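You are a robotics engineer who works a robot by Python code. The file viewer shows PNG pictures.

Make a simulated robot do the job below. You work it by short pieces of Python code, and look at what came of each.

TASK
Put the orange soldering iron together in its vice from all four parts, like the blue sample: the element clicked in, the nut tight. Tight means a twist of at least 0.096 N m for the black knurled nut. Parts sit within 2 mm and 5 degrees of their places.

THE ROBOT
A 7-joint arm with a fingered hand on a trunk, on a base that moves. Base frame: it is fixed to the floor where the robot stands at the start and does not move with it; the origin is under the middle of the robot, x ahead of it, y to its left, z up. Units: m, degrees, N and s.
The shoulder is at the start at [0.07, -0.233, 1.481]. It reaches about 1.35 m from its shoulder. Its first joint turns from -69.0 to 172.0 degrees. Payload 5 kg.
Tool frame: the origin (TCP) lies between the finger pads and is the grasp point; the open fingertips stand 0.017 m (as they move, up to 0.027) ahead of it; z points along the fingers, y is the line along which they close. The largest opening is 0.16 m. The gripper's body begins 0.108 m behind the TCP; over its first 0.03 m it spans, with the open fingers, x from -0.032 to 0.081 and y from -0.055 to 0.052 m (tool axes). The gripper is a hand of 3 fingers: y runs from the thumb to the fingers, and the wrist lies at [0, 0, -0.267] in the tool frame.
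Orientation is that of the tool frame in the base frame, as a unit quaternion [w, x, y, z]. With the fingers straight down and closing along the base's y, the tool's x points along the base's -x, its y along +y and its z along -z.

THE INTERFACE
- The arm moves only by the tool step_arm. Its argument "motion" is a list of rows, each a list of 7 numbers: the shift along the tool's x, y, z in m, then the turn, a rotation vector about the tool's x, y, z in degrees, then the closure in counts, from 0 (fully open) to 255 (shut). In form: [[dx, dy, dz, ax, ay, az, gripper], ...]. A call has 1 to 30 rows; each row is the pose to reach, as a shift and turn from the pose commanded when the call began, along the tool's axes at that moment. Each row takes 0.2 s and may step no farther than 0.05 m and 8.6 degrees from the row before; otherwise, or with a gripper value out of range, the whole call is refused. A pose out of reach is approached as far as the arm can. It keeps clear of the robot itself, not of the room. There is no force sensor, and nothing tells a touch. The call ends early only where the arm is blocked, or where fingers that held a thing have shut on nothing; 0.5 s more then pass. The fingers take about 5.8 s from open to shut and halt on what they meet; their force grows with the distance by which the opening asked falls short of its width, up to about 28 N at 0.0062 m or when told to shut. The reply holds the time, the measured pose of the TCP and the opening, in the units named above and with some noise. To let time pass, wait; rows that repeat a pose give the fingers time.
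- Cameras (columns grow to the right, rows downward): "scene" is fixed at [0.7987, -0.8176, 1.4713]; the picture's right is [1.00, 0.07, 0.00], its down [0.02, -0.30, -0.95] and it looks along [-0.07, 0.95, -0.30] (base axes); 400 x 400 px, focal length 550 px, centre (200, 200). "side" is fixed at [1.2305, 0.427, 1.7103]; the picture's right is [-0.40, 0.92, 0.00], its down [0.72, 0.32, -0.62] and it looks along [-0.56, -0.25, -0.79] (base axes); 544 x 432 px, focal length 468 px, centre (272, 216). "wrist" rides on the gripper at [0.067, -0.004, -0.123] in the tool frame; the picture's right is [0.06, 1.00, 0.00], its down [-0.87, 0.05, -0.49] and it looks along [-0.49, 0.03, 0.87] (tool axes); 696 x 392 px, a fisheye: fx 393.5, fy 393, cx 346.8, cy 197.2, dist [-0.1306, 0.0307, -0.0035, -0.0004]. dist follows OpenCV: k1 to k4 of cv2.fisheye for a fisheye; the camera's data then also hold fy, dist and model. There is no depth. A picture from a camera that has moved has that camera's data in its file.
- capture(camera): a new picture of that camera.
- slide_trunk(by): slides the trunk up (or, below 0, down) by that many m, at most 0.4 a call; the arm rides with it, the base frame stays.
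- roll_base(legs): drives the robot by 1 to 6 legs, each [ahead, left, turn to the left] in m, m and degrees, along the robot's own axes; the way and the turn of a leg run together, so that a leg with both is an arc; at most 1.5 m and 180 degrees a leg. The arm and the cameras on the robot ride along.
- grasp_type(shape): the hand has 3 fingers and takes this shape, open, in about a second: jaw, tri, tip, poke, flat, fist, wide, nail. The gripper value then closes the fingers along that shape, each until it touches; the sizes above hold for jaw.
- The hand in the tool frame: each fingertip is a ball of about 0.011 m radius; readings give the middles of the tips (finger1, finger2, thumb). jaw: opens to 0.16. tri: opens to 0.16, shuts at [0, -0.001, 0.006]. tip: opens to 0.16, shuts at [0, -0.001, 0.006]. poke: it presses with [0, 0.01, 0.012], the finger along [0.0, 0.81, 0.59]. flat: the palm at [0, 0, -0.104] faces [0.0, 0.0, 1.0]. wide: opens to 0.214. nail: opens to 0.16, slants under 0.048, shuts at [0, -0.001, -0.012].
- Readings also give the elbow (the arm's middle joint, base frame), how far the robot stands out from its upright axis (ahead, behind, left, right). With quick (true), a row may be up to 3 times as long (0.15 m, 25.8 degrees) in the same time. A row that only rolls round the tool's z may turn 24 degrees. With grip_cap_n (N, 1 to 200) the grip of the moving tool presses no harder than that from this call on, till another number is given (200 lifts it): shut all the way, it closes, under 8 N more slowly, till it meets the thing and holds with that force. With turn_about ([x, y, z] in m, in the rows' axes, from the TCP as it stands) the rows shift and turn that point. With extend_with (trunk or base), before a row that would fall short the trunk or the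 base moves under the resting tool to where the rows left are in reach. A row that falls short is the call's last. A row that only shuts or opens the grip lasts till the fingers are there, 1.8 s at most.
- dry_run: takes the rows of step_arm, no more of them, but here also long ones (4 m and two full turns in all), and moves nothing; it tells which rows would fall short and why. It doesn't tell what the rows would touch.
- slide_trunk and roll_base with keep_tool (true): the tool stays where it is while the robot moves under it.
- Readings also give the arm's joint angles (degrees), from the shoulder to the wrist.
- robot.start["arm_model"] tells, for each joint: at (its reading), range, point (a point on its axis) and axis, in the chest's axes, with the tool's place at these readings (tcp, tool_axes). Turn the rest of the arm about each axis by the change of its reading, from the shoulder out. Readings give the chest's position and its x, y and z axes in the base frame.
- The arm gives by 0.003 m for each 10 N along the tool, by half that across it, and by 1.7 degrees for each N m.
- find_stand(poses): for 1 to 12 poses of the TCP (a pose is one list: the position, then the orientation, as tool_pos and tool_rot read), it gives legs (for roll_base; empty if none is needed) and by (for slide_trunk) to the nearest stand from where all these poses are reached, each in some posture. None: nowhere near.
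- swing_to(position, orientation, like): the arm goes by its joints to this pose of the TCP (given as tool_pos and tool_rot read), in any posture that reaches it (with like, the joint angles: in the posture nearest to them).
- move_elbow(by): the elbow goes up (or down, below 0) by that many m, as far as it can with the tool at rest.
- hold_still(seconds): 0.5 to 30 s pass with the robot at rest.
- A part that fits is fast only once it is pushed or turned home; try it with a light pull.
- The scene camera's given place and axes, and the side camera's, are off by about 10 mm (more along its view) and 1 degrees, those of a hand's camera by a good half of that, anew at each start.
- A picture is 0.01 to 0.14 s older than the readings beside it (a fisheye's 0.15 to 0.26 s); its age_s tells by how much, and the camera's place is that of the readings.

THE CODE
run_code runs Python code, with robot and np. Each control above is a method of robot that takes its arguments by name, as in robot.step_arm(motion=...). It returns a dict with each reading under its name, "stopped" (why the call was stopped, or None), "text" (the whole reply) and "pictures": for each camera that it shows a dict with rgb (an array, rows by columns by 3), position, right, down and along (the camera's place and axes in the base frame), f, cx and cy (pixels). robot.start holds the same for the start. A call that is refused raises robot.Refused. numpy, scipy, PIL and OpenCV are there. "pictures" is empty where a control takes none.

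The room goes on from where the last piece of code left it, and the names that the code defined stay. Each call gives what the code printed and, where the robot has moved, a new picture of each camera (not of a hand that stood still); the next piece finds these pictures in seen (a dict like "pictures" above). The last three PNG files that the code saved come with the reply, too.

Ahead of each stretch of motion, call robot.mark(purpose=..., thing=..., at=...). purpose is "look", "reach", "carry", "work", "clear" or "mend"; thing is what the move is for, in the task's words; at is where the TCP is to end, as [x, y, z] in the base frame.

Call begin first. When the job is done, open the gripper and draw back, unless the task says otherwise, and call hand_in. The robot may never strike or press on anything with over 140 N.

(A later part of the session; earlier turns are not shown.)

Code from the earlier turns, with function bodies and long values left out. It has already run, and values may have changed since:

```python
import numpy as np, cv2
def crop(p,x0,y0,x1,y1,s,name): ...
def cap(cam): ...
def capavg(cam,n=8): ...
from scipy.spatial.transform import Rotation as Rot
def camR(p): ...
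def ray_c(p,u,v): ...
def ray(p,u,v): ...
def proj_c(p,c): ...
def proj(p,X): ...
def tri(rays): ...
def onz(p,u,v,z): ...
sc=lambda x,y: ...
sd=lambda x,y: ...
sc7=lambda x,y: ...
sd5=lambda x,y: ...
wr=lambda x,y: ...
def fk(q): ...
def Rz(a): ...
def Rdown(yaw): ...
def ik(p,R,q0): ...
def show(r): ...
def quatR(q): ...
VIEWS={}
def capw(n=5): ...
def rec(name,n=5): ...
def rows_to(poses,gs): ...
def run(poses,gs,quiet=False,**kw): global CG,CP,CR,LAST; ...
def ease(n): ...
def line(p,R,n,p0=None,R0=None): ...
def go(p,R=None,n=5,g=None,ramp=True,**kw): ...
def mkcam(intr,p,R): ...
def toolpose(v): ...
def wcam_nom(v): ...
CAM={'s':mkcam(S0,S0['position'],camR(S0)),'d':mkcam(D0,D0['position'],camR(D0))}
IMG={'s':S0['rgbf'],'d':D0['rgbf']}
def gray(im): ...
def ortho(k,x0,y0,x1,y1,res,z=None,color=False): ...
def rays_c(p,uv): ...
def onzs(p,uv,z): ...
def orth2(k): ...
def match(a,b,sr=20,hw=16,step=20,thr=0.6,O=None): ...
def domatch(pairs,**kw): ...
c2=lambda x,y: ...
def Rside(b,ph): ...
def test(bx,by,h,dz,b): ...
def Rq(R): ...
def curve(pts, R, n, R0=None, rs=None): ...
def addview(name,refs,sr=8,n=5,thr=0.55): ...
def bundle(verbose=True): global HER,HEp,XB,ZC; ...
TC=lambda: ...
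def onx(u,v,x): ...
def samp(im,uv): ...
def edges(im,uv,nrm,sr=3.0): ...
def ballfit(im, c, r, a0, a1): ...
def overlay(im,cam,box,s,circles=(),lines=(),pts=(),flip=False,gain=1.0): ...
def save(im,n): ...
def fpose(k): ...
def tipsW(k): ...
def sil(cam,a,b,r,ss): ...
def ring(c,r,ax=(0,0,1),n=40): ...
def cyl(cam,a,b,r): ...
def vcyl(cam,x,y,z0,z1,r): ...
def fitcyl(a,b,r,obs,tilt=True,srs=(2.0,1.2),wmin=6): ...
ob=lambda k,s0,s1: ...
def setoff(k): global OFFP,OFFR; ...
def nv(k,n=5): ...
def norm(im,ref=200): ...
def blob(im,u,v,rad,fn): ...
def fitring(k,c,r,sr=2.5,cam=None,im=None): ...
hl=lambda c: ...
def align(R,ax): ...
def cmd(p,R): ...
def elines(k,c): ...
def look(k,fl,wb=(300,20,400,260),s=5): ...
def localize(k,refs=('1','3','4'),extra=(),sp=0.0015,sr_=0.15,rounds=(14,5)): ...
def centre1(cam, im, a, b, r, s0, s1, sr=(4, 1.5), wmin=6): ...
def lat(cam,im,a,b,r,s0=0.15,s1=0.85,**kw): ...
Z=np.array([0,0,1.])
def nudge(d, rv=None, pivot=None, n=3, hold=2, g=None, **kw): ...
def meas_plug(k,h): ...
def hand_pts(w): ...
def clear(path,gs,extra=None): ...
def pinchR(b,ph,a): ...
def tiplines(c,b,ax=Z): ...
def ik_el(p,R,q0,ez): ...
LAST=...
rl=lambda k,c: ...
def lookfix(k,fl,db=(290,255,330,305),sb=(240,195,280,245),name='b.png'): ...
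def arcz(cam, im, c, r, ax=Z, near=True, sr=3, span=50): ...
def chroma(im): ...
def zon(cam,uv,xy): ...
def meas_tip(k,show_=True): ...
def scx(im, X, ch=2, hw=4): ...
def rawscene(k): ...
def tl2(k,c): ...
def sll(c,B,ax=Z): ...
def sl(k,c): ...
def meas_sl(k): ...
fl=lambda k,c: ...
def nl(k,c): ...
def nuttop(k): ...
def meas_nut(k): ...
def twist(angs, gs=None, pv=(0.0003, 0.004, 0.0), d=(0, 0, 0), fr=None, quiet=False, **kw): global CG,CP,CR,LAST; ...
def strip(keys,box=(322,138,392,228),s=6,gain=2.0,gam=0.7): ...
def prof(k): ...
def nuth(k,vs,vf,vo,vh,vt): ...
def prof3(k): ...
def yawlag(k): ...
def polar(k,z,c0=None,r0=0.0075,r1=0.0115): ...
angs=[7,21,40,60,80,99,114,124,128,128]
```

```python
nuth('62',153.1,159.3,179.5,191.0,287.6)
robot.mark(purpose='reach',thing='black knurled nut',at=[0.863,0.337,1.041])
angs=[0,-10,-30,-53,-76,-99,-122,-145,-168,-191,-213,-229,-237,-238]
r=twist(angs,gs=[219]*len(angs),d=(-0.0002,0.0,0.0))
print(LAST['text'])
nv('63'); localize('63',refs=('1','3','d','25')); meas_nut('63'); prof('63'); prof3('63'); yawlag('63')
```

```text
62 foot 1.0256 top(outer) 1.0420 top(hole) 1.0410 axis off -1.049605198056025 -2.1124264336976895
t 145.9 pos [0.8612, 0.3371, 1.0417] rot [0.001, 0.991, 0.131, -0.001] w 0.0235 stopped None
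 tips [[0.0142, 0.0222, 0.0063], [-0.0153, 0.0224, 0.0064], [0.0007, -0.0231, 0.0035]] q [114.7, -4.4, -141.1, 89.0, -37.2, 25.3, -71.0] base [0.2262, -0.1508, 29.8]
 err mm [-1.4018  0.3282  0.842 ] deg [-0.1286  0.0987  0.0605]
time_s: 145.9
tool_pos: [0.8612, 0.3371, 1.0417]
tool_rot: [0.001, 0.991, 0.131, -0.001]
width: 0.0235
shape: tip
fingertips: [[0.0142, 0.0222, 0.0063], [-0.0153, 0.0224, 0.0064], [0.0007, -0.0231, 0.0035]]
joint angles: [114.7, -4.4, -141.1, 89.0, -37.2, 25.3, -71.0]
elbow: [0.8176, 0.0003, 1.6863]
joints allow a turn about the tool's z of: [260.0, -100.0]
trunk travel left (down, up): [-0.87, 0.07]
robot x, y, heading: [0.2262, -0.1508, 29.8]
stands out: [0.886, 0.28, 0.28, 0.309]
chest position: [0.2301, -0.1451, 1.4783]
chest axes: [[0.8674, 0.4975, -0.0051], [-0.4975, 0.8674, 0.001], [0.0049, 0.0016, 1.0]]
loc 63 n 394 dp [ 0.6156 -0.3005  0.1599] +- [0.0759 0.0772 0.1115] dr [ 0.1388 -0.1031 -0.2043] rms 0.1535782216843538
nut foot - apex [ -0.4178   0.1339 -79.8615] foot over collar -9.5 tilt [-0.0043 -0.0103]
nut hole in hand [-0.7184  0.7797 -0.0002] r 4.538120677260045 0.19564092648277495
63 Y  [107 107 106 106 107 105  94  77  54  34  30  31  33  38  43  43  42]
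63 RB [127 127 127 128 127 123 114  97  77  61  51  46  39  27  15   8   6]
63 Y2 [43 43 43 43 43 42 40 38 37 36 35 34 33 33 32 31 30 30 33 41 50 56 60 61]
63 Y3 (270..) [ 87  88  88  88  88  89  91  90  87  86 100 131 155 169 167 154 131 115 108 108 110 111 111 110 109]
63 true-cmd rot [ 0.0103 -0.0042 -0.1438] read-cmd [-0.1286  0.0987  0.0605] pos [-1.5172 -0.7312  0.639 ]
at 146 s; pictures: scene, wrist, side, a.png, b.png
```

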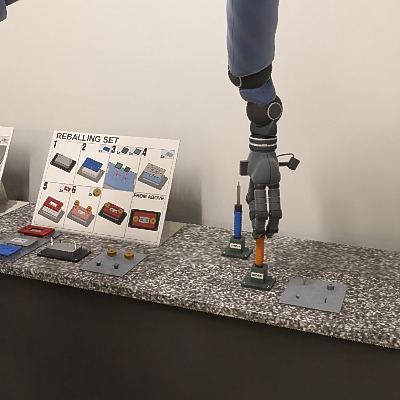

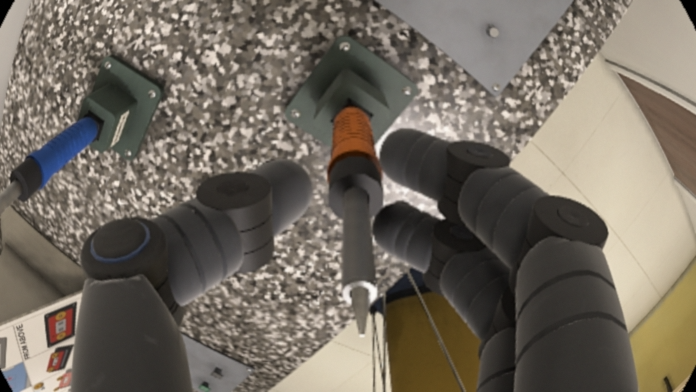

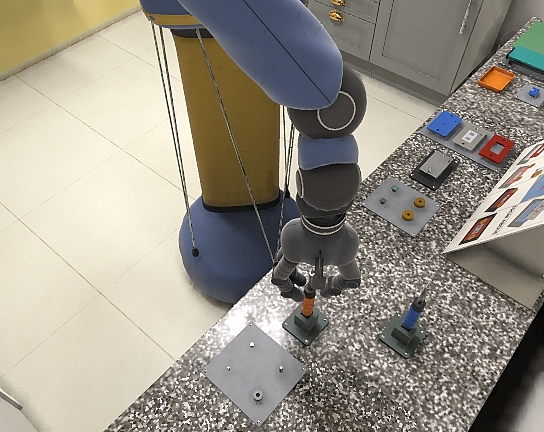

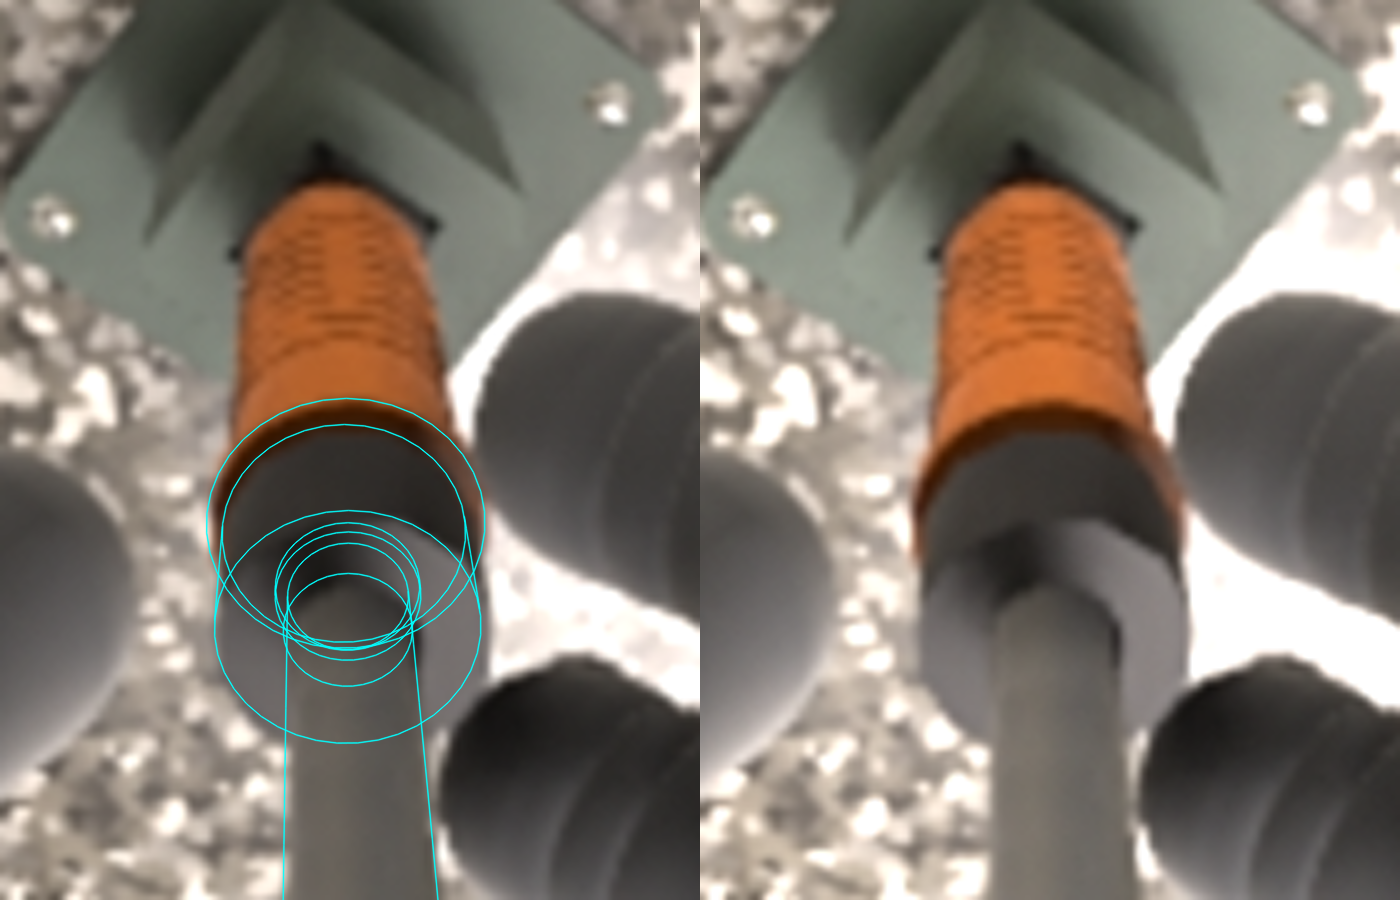

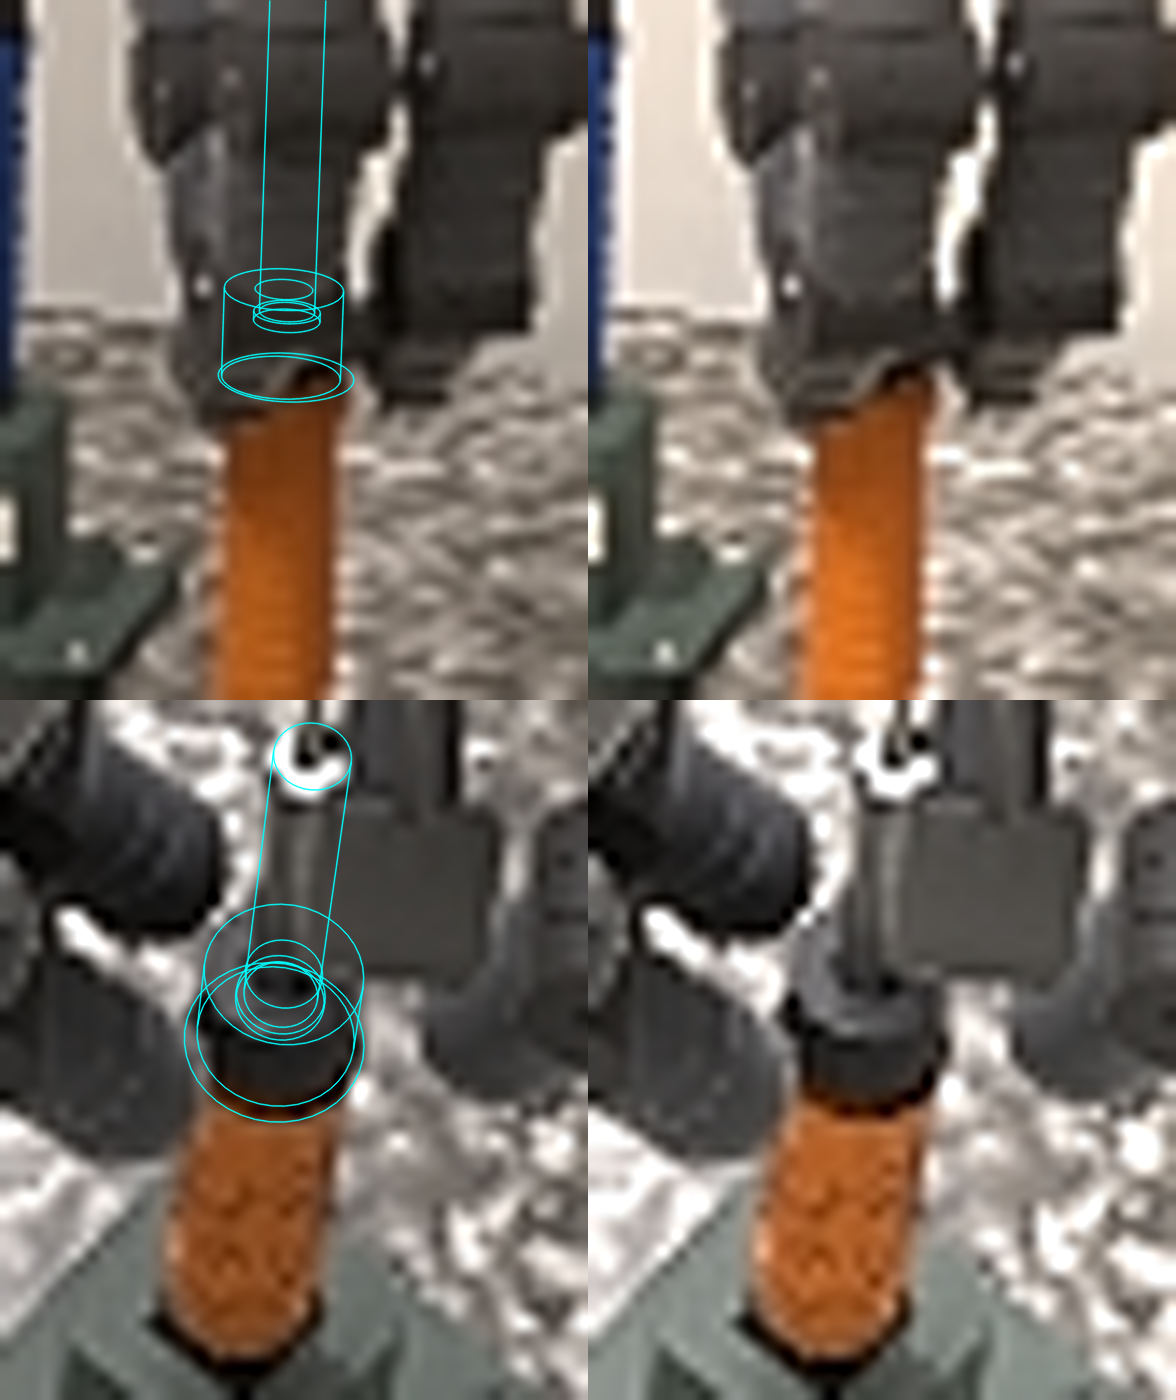

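```python
nuth('63',150.4,155.9,173.5,187.3,281.5)
robot.mark(purpose='work',thing='black knurled nut',at=[0.867,0.334,1.041])
angs=[0,0,6,18,34,50,66,80,90,95,95]
r=twist(angs,gs=[255]*len(angs),d=(0.0,0.0,-0.0003),grip_cap_n=10)
print(LAST['text'])
nv('64'); localize('64',refs=('1','3','d','25')); meas_nut('64'); prof('64'); prof3('64'); yawlag('64')
```

```text
63 foot 1.0251 top(outer) 1.0401 top(hole) 1.0408 axis off -0.5762759161442865 -0.14679069994838478
t 149.2 pos [0.8661, 0.334, 1.0403] rot [0.0, 0.766, -0.643, 0.001] w 0.0077 stopped None
 tips [[0.0151, 0.0143, 0.0068], [-0.0145, 0.0126, 0.0055], [-0.0002, -0.0148, 0.0039]] q [100.5, 6.2, -116.3, 85.2, -65.9, 12.2, 9.1] base [0.2263, -0.1508, 29.8]
 err mm [-1.714   0.0242 -0.258 ] deg [-0.0737 -0.0878 -0.0219]
time_s: 149.2
tool_pos: [0.8661, 0.334, 1.0403]
tool_rot: [0.0, 0.766, -0.643, 0.001]
width: 0.0077
shape: tip
fingertips: [[0.0151, 0.0143, 0.0068], [-0.0145, 0.0126, 0.0055], [-0.0002, -0.0148, 0.0039]]
joint angles: [100.5, 6.2, -116.3, 85.2, -65.9, 12.2, 9.1]
elbow: [0.8975, -0.0646, 1.5669]
joints allow a turn about the tool's z of: [170.0, -200.0]
trunk travel left (down, up): [-0.87, 0.07]
robot x, y, heading: [0.2263, -0.1508, 29.8]
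stands out: [0.871, 0.28, 0.28, 0.352]
chest position: [0.2317, -0.146, 1.4797]
chest axes: [[0.8675, 0.4974, -0.0053], [-0.4974, 0.8675, 0.0015], [0.0054, 0.0014, 1.0]]
loc 64 n 684 dp [ 1.2369 -0.3801  0.6383] +- [0.0606 0.0483 0.06  ] dr [-0.1458 -0.0565  0.2969] rms 0.1696028085448104
nut foot - apex [  0.2838   0.9259 -80.7922] foot over collar -10.4 tilt [-0.145   0.2189]
nut hole in hand [-0.7724  0.3955 -0.004 ] r 4.238645920278112 0.26993881919581725
64 Y  [131 130 129 128 127 125 119 106  68  26  13  14  18  30  42  45  45]
64 RB [151 150 150 150 150 147 138 119  88  54  31  27  22  16  10   7   6]
64 Y2 [46 47 47 47 46 47 50 52 53 53 53 53 53 52 52 51 51 52 56 60 66 70 72 75]
64 Y3 (270..) [135 136 136 137 137 137 138 141 146 147 147 146 141 133 129 127 130 146 164 171 172 172 170 171 171]
64 true-cmd rot [-0.2192 -0.1445  0.2751] read-cmd [-0.0737 -0.0878 -0.0219] pos [-1.1743  0.4321  0.0129]
at 149 s; pictures: scene, wrist, side, a.png, b.png
```

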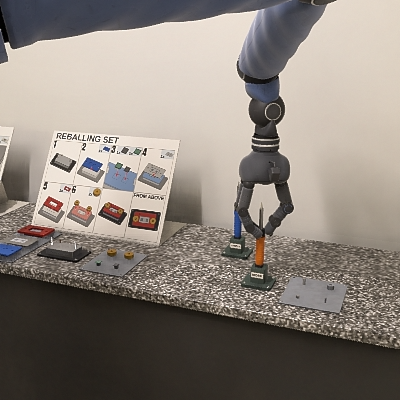

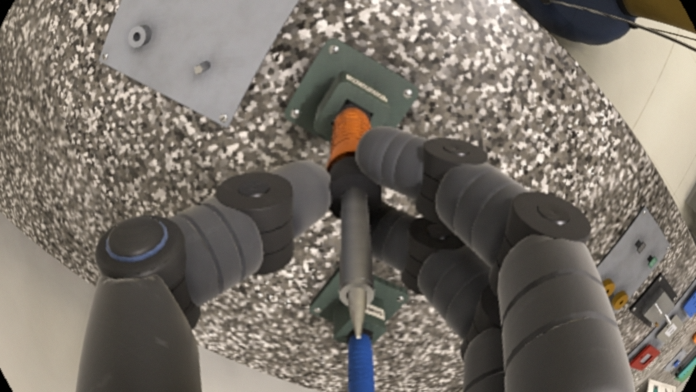

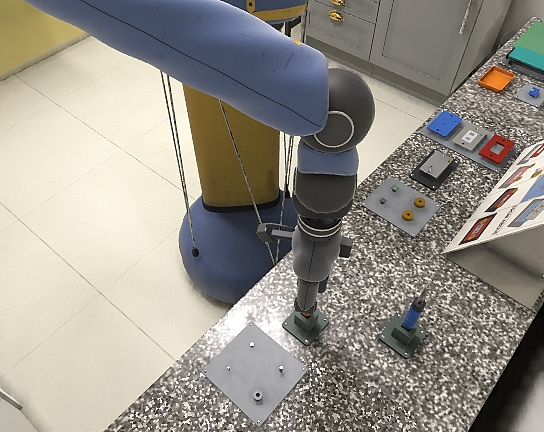

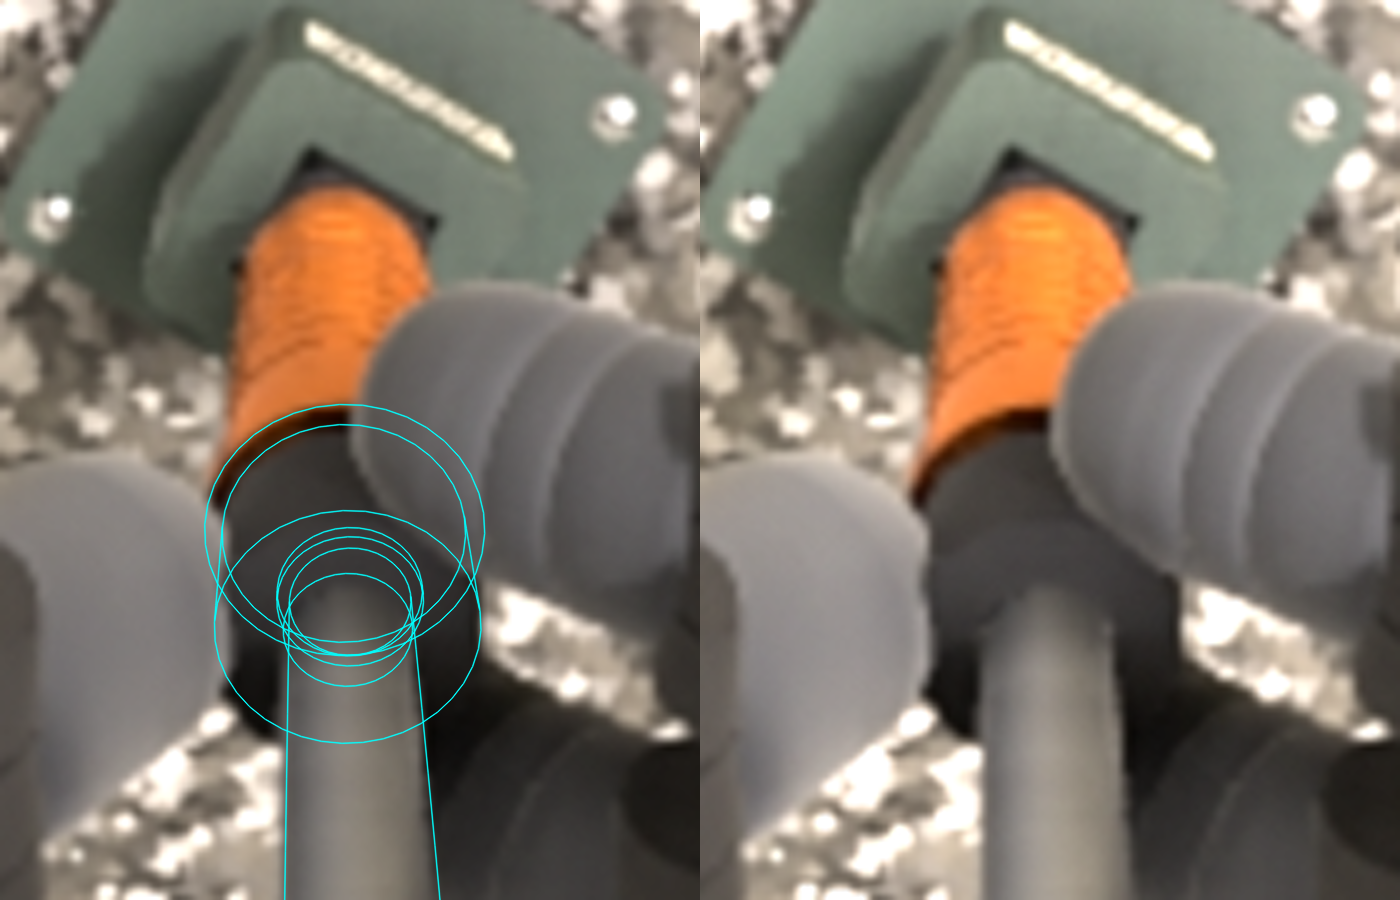

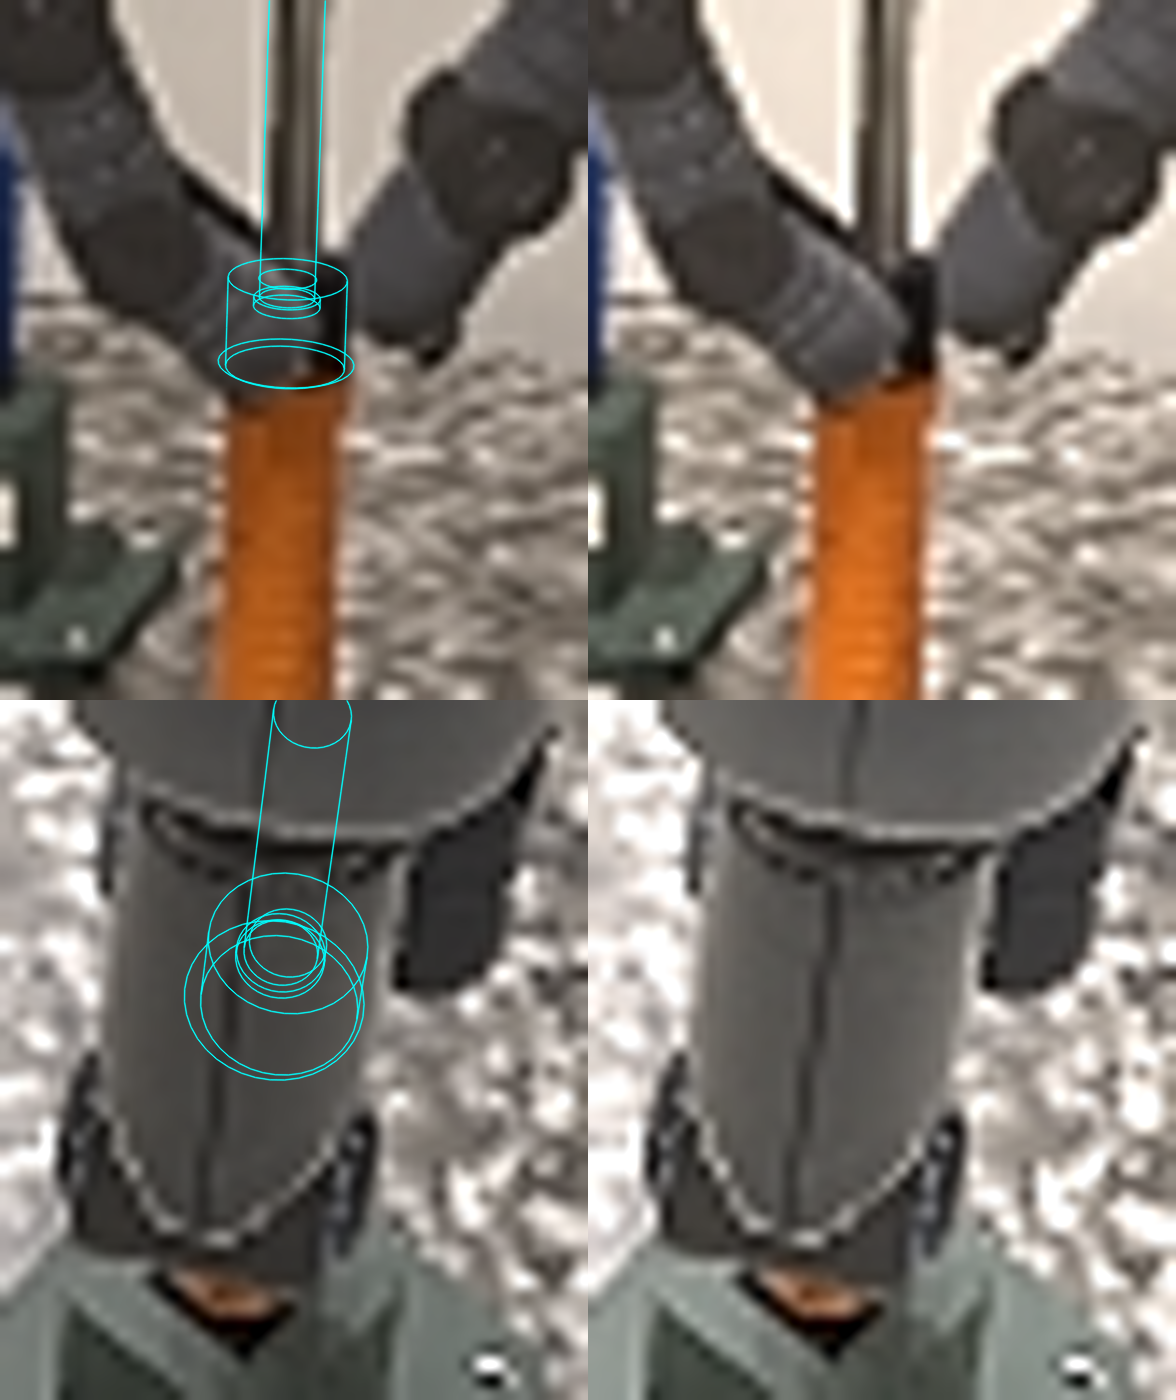

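```python
nuth('64',151.0,155.9,174.0,187.3,282.9)
angs=[5,15,27,39,51,62,68,70,70]
r=twist(angs,d=(0.0,-0.0002,-0.0001))
print(LAST['text'])
nv('65'); localize('65',refs=('1','3','d','25')); meas_nut('65'); prof('65'); prof3('65'); yawlag('65')
def cmp(keys,box=(300,115,420,250),s=6): save(np.hstack([overlay(255*(np.clip(norm(IMG[k])*1.5,0,255)/255)**0.7,CAM[k],box,s) for k in keys]),'b.png')
cmp(['64','65'])
```

```text
64 foot 1.0245 top(outer) 1.0399 top(hole) 1.0403 axis off -0.3252784411462706 -0.7194842965893011
t 151.3 pos [0.8653, 0.3295, 1.0396] rot [-0.001, -0.259, 0.966, 0.002] w 0.0078 stopped None
 tips [[0.0151, 0.0143, 0.0068], [-0.0145, 0.0126, 0.0055], [-0.0002, -0.0148, 0.0039]] q [98.8, 7.6, -113.3, 85.5, -68.4, 10.2, 77.9] base [0.2262, -0.1508, 29.8]
 err mm [-0.8867  0.0284 -0.858 ] deg [0.1917 0.17   0.0178]
time_s: 151.3
tool_pos: [0.8653, 0.3295, 1.0396]
tool_rot: [-0.001, -0.259, 0.966, 0.002]
width: 0.0078
shape: tip
fingertips: [[0.0151, 0.0143, 0.0068], [-0.0145, 0.0126, 0.0055], [-0.0002, -0.0148, 0.0039]]
joint angles: [98.8, 7.6, -113.3, 85.5, -68.4, 10.2, 77.9]
elbow: [0.9024, -0.0709, 1.5513]
joints allow a turn about the tool's z of: [100.0, -270.0]
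trunk travel left (down, up): [-0.87, 0.07]
robot x, y, heading: [0.2262, -0.1508, 29.8]
stands out: [0.846, 0.28, 0.28, 0.364]
chest position: [0.2322, -0.1461, 1.4793]
chest axes: [[0.8675, 0.4974, -0.0054], [-0.4974, 0.8675, 0.0017], [0.0055, 0.0012, 1.0]]
loc 65 n 674 dp [0.0324 0.2886 0.8973] +- [0.0506 0.052  0.0624] dr [-0.1801 -0.0395 -0.0542] rms 0.12108376575911951
nut foot - apex [  0.8315   1.3666 -81.2187] foot over collar -10.9 tilt [ 0.1304 -0.0117]
nut hole in hand [-0.7341  0.283  -0.001 ] r 4.259484907426533 0.27334392021538545
65 Y  [149 148 148 149 149 150 149 143 120  98  95  97  95  79  57  50  49]
65 RB [191 192 193 194 196 197 194 181 159 138 126 118 103  74  42  19   9]
65 Y2 [49 49 48 48 48 48 49 50 49 48 48 47 47 46 45 45 44 45 49 57 67 73 76 78]
65 Y3 (270..) [127 127 128 128 129 128 128 128 128 131 134 135 136 133 122 112 111 113 124 152 169 172 171 170 169]
65 true-cmd rot [ 0.0117  0.1304 -0.0366] read-cmd [0.1917 0.17   0.0178] pos [-0.3471  1.2404 -0.3243]
at 151 s; pictures: scene, wrist, side, a.png, b.png
```

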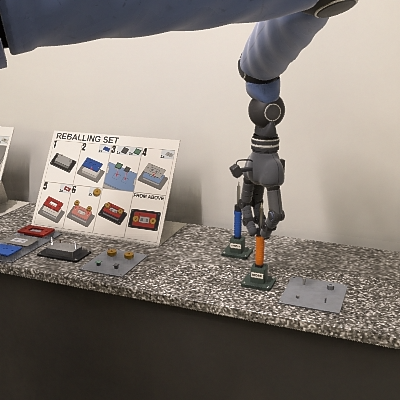

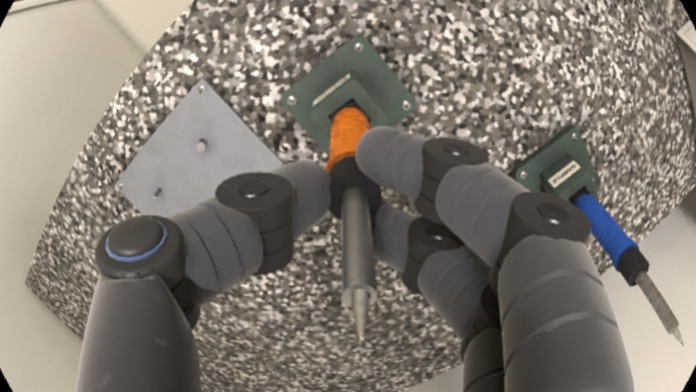

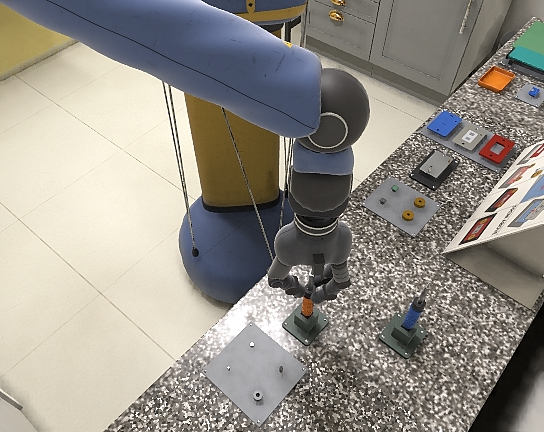

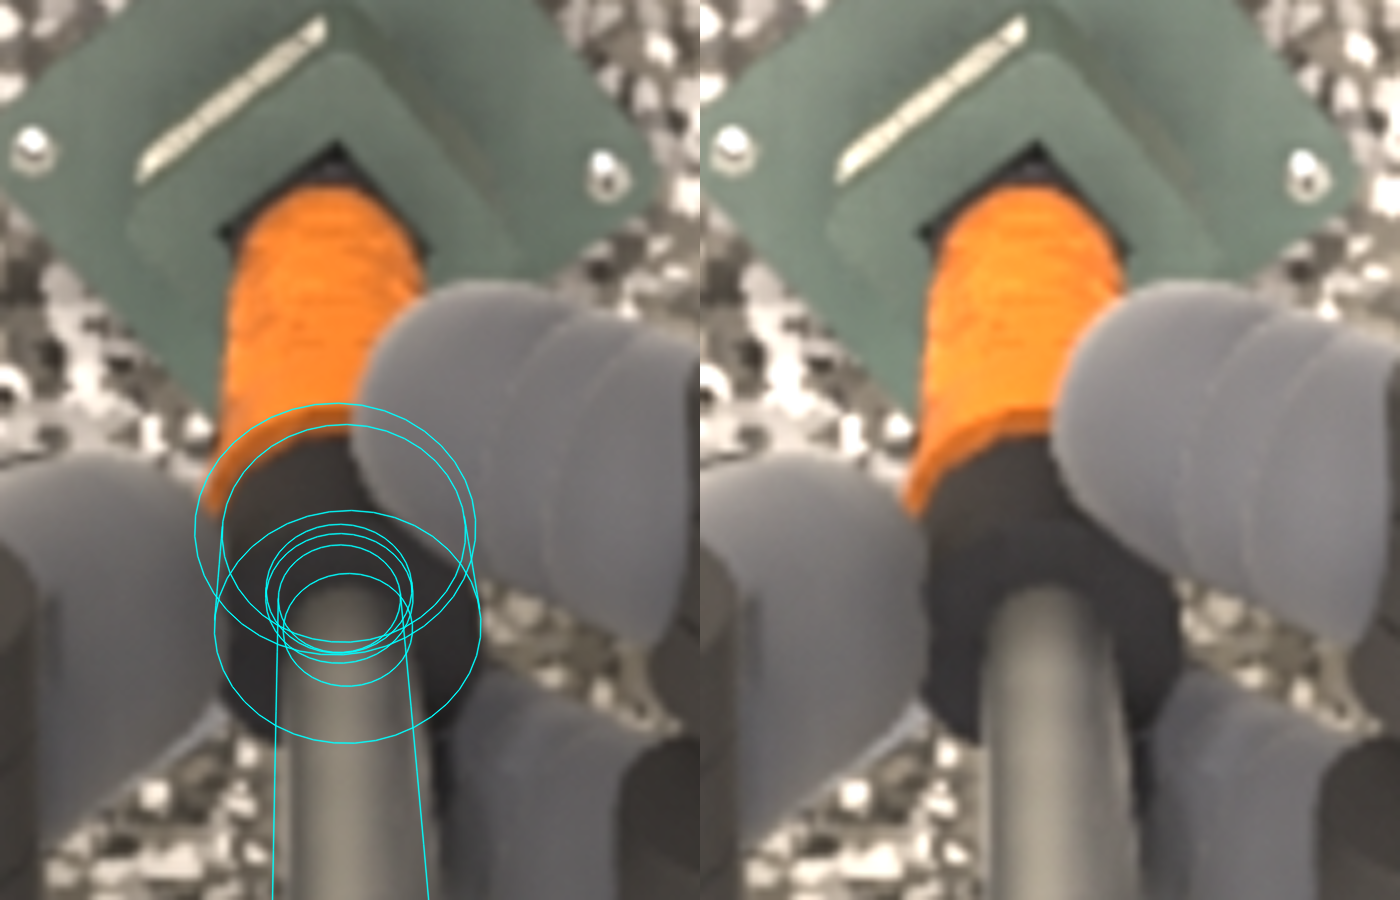

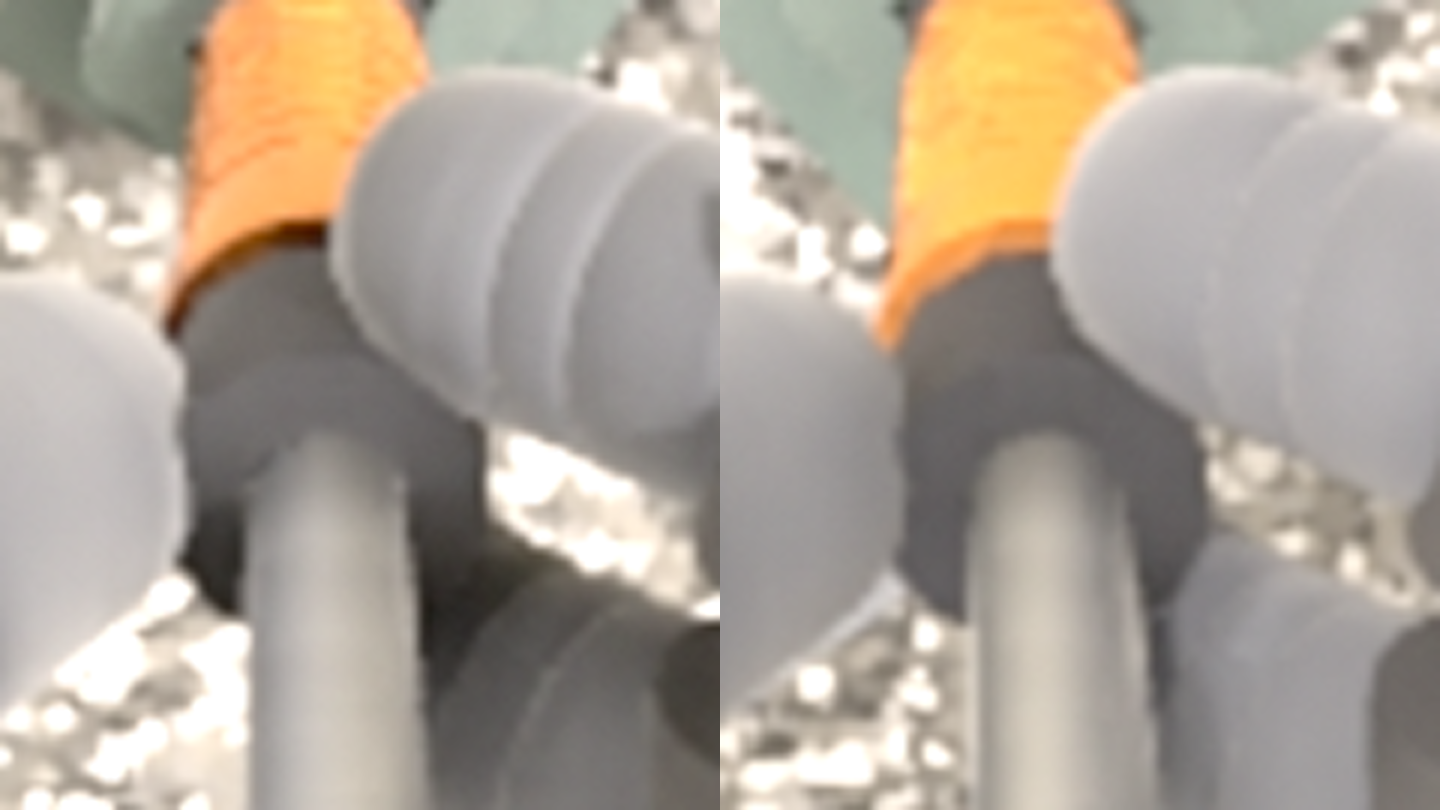

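```python
nuth('65',151.0,156.1,174.5,187.5,284.4)
k='65'; c=CAM[k]; S=np.array([0.813,0.505,0])
L=[ring(S+1.0232*Z,0.01085),ring(S+1.0251*Z,0.0095),ring(S+1.0402*Z,0.0095),ring(S+1.0893*Z,0.0044)]
im=255*(np.clip(norm(IMG[k])*1.5,0,255)/255)**0.7
save(np.hstack([overlay(im,c,(600,230,690,355),9,lines=L,pts=[S+1.1023*Z]),overlay(im,c,(600,230,690,355),9)]),'a.png')
k='63'; c=CAM[k]; im=255*(np.clip(norm(IMG[k])*1.5,0,255)/255)**0.7
save(np.hstack([overlay(im,c,(0,140,70,220),11,lines=L),overlay(im,c,(0,140,70,220),11)]),'b.png')
print(sorted(VIEWS.keys()))
```

```text
65 foot 1.0247 top(outer) 1.0401 top(hole) 1.0402 axis off -0.37874830736694953 -1.4161427959846762
['0', '1', '10', '11', '12', '13', '14', '15', '16', '17', '18', '19', '2', '20', '21', '22', '23', '24', '25', '26', '27', '28', '29', '3', '30', '31', '32', '33', '34', '35', '36', '37', '38', '39', '4', '40', '41', '42', '43', '44', '45', '46', '47', '48', '49', '5', '50', '51', '52', '53', '54', '55', '56', '57', '58', '59', '6', '60', '61', '62', '63', '64', '65', '7', '8', '9']
at 151 s; pictures: a.png, b.png
```

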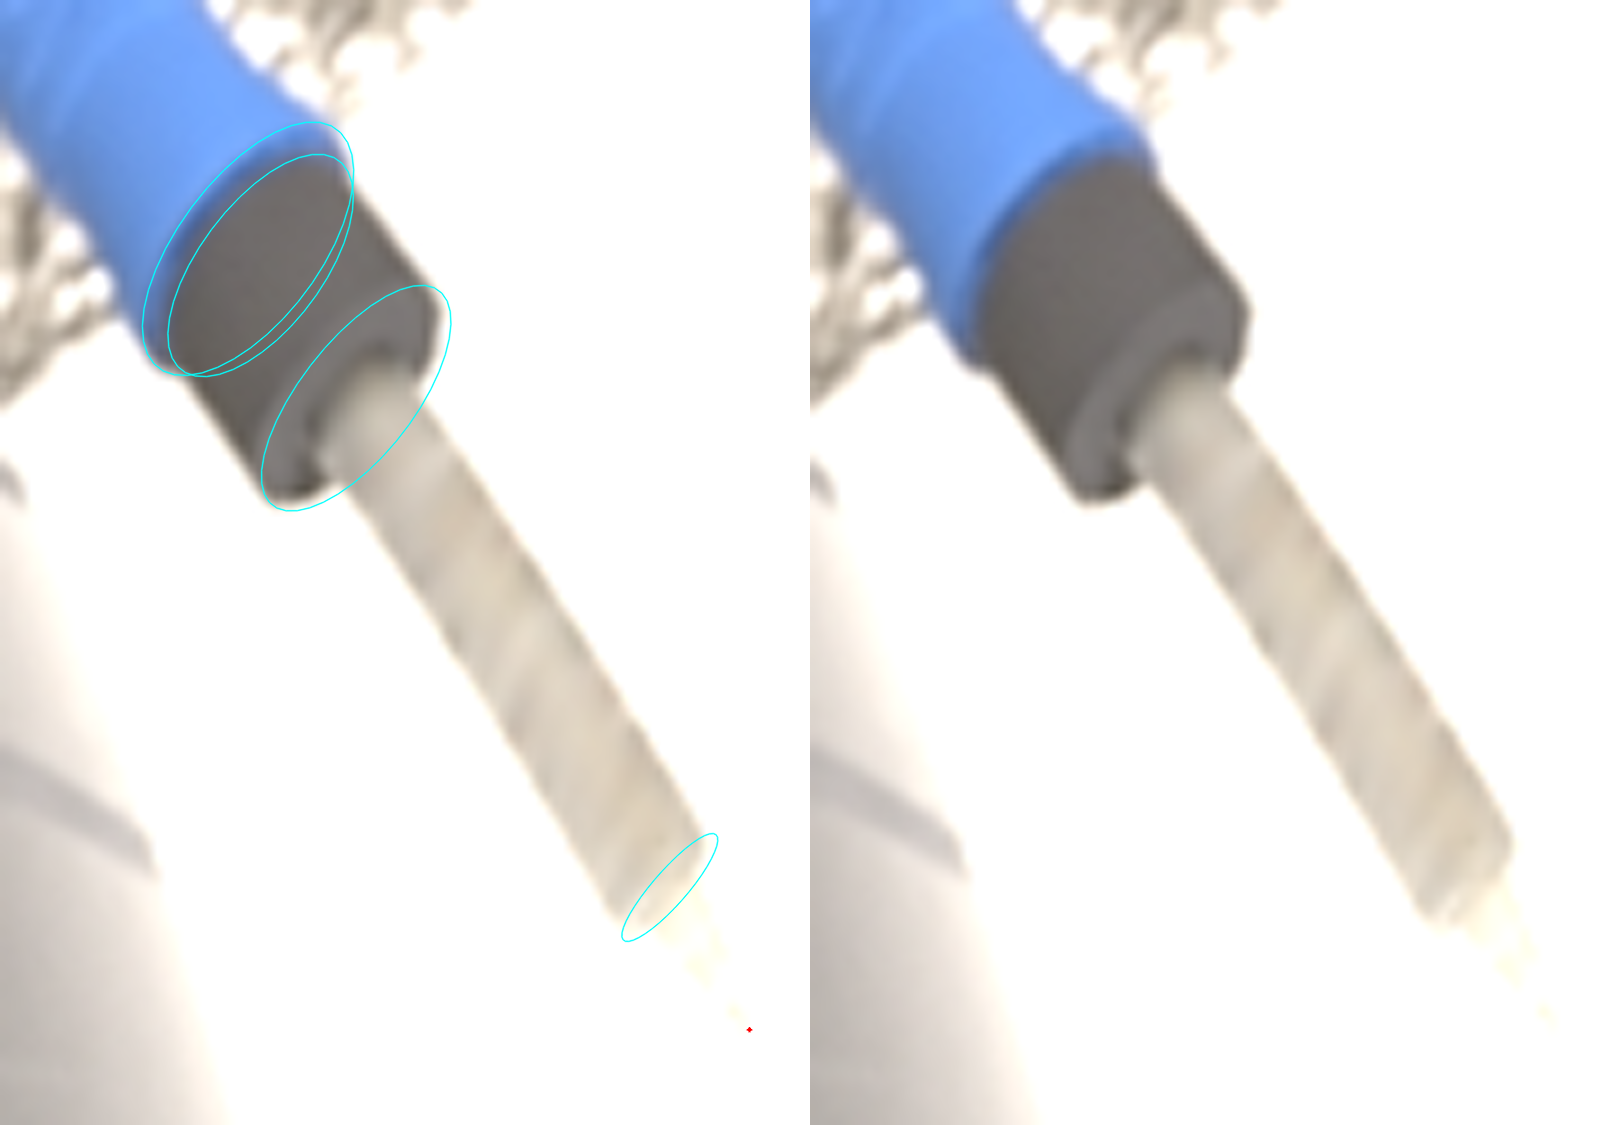

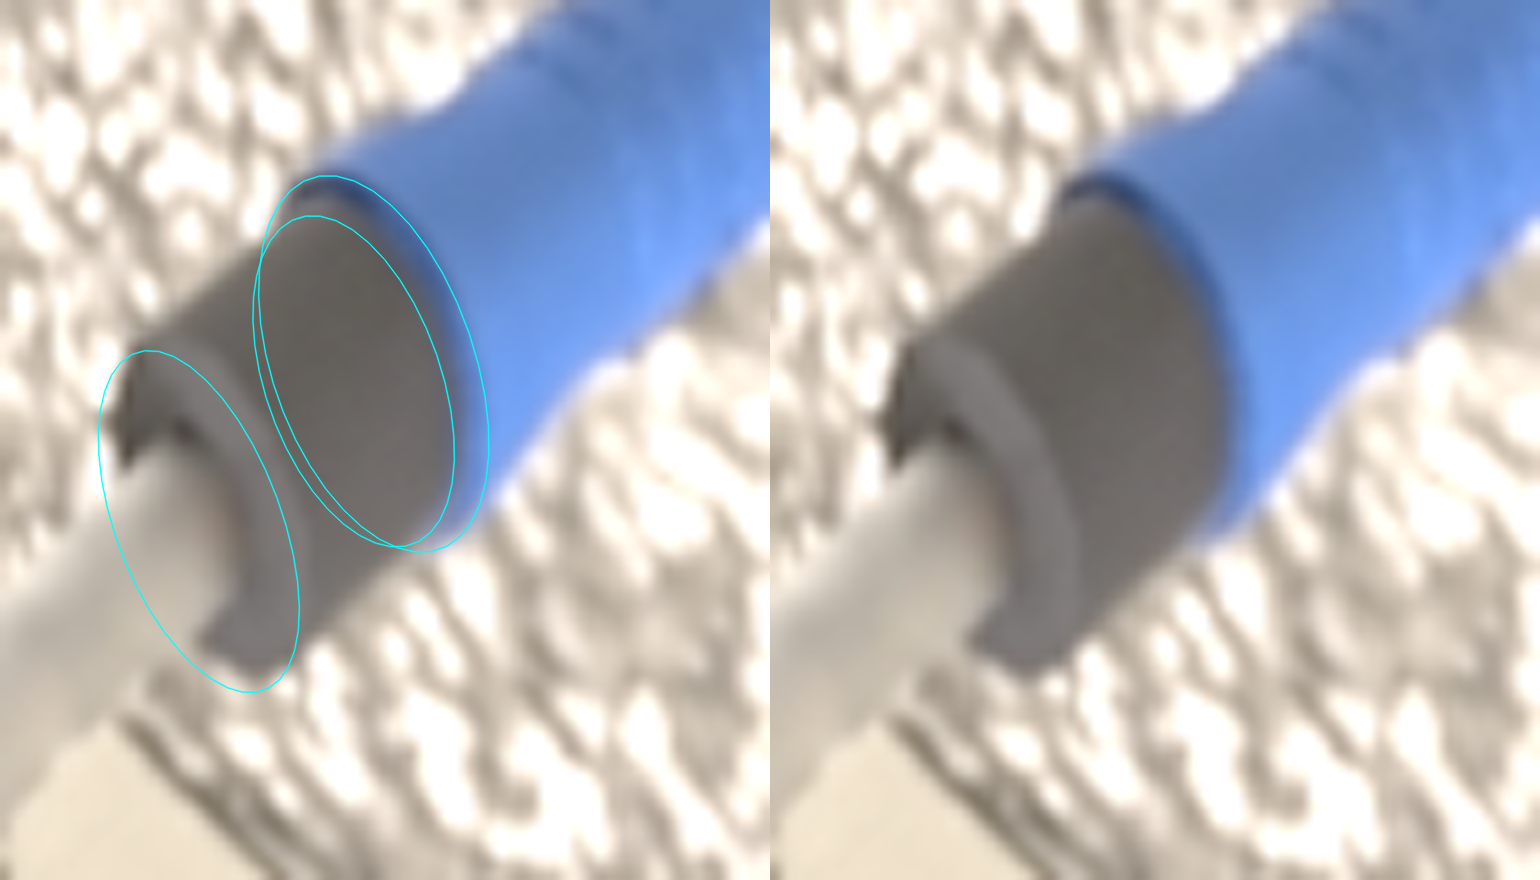

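```python
r=twist([7,21,39,56,69,75],d=(0.0,-0.0002,-0.0002))
nv('66',3); localize('66',refs=('1','3','d','25')); yawlag('66')
robot.mark(purpose='reach',thing='black knurled nut',at=[0.860,0.333,1.040])
angs=[0,-10,-30,-53,-76,-99,-122,-145,-168,-191,-214,-237,-260,-282,-297,-303,-303]
r=twist(angs,gs=[219]*len(angs),d=(0.0002,0.0003,0.0))
print(LAST['text'])
nv('67'); localize('67',refs=('1','3','d','25')); meas_nut('67'); prof('67'); prof3('67'); yawlag('67')
```

```text
t 152.9 pos [0.8602, 0.3294, 1.0411] rot [0.001, 0.383, 0.924, 0.001] w 0.0079 stopped None
 tips [[0.0151, 0.0143, 0.0068], [-0.0145, 0.0126, 0.0055], [-0.0002, -0.0148, 0.0039]] q [96.4, 8.3, -109.4, 85.7, -72.1, 7.2, 152.3] base [0.2263, -0.1508, 29.8]
 err mm [-1.1106 -0.1452  0.842 ] deg [ 0.062  -0.1497 -0.0282]
loc 66 n 521 dp [ 0.0785  0.0731 -0.4824] +- [0.0516 0.0697 0.0918] dr [-0.0548  0.0121 -0.0185] rms 0.11309410290984213
66 true-cmd rot [ 0.0072 -0.1376 -0.0466] read-cmd [ 0.062  -0.1497 -0.0282] pos [-0.0079 -0.3239 -0.0006]
t 157.8 pos [0.8585, 0.3336, 1.0409] rot [-0.001, 0.779, 0.627, -0.001] w 0.0231 stopped None
 tips [[0.0155, 0.0222, 0.0069], [-0.0158, 0.0228, 0.0059], [0.0002, -0.0226, 0.0046]] q [115.5, -4.7, -142.2, 90.0, -35.5, 25.2, -132.6] base [0.2262, -0.1508, 29.8]
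 err mm [-1.6519  0.1761  0.642 ] deg [ 0.0169  0.1612 -0.3403]
time_s: 157.8
tool_pos: [0.8585, 0.3336, 1.0409]
tool_rot: [-0.001, 0.779, 0.627, -0.001]
width: 0.0231
shape: tip
fingertips: [[0.0155, 0.0222, 0.0069], [-0.0158, 0.0228, 0.0059], [0.0002, -0.0226, 0.0046]]
joint angles: [115.5, -4.7, -142.2, 90.0, -35.5, 25.2, -132.6]
elbow: [0.8166, 0.0004, 1.6932]
joints allow a turn about the tool's z of: [320.0, -40.0]
trunk travel left (down, up): [-0.87, 0.07]
robot x, y, heading: [0.2262, -0.1508, 29.8]
stands out: [0.864, 0.28, 0.28, 0.309]
chest position: [0.2309, -0.1468, 1.478]
chest axes: [[0.8675, 0.4974, -0.0051], [-0.4974, 0.8675, 0.001], [0.0049, 0.0017, 1.0]]
loc 67 n 481 dp [1.3432 0.406  0.2046] +- [0.072  0.0881 0.0465] dr [0.1123 0.0588 0.0132] rms 0.12822383055727762
nut foot - apex [  1.0269   0.2009 -80.6347] foot over collar -10.3 tilt [ 0.22   -0.1297]
nut hole in hand [-0.9127 -0.5398  0.001 ] r 4.568401063468928 0.1897775829537141
67 Y  [98 98 98 98 98 99 99 94 68 39 30 30 32 36 41 42 42]
67 RB [115 115 115 116 117 118 116 106  87  66  52  45  37  28  17  10   7]
67 Y2 [41 42 41 40 40 46 58 65 67 66 66 65 64 63 62 61 60 59 58 57 57 57 58 60]
67 Y3 (270..) [ 80  80  81  81  81  82  82  84  86  86  85  88 115 145 150 149 146 132 115 109 108 108 107 106 106]
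67 true-cmd rot [ 0.1291  0.2203 -0.327 ] read-cmd [ 0.0169  0.1612 -0.3403] pos [ 0.0311 -0.4142  0.4804]
at 158 s; pictures: scene, wrist, side, a.png, b.png
```

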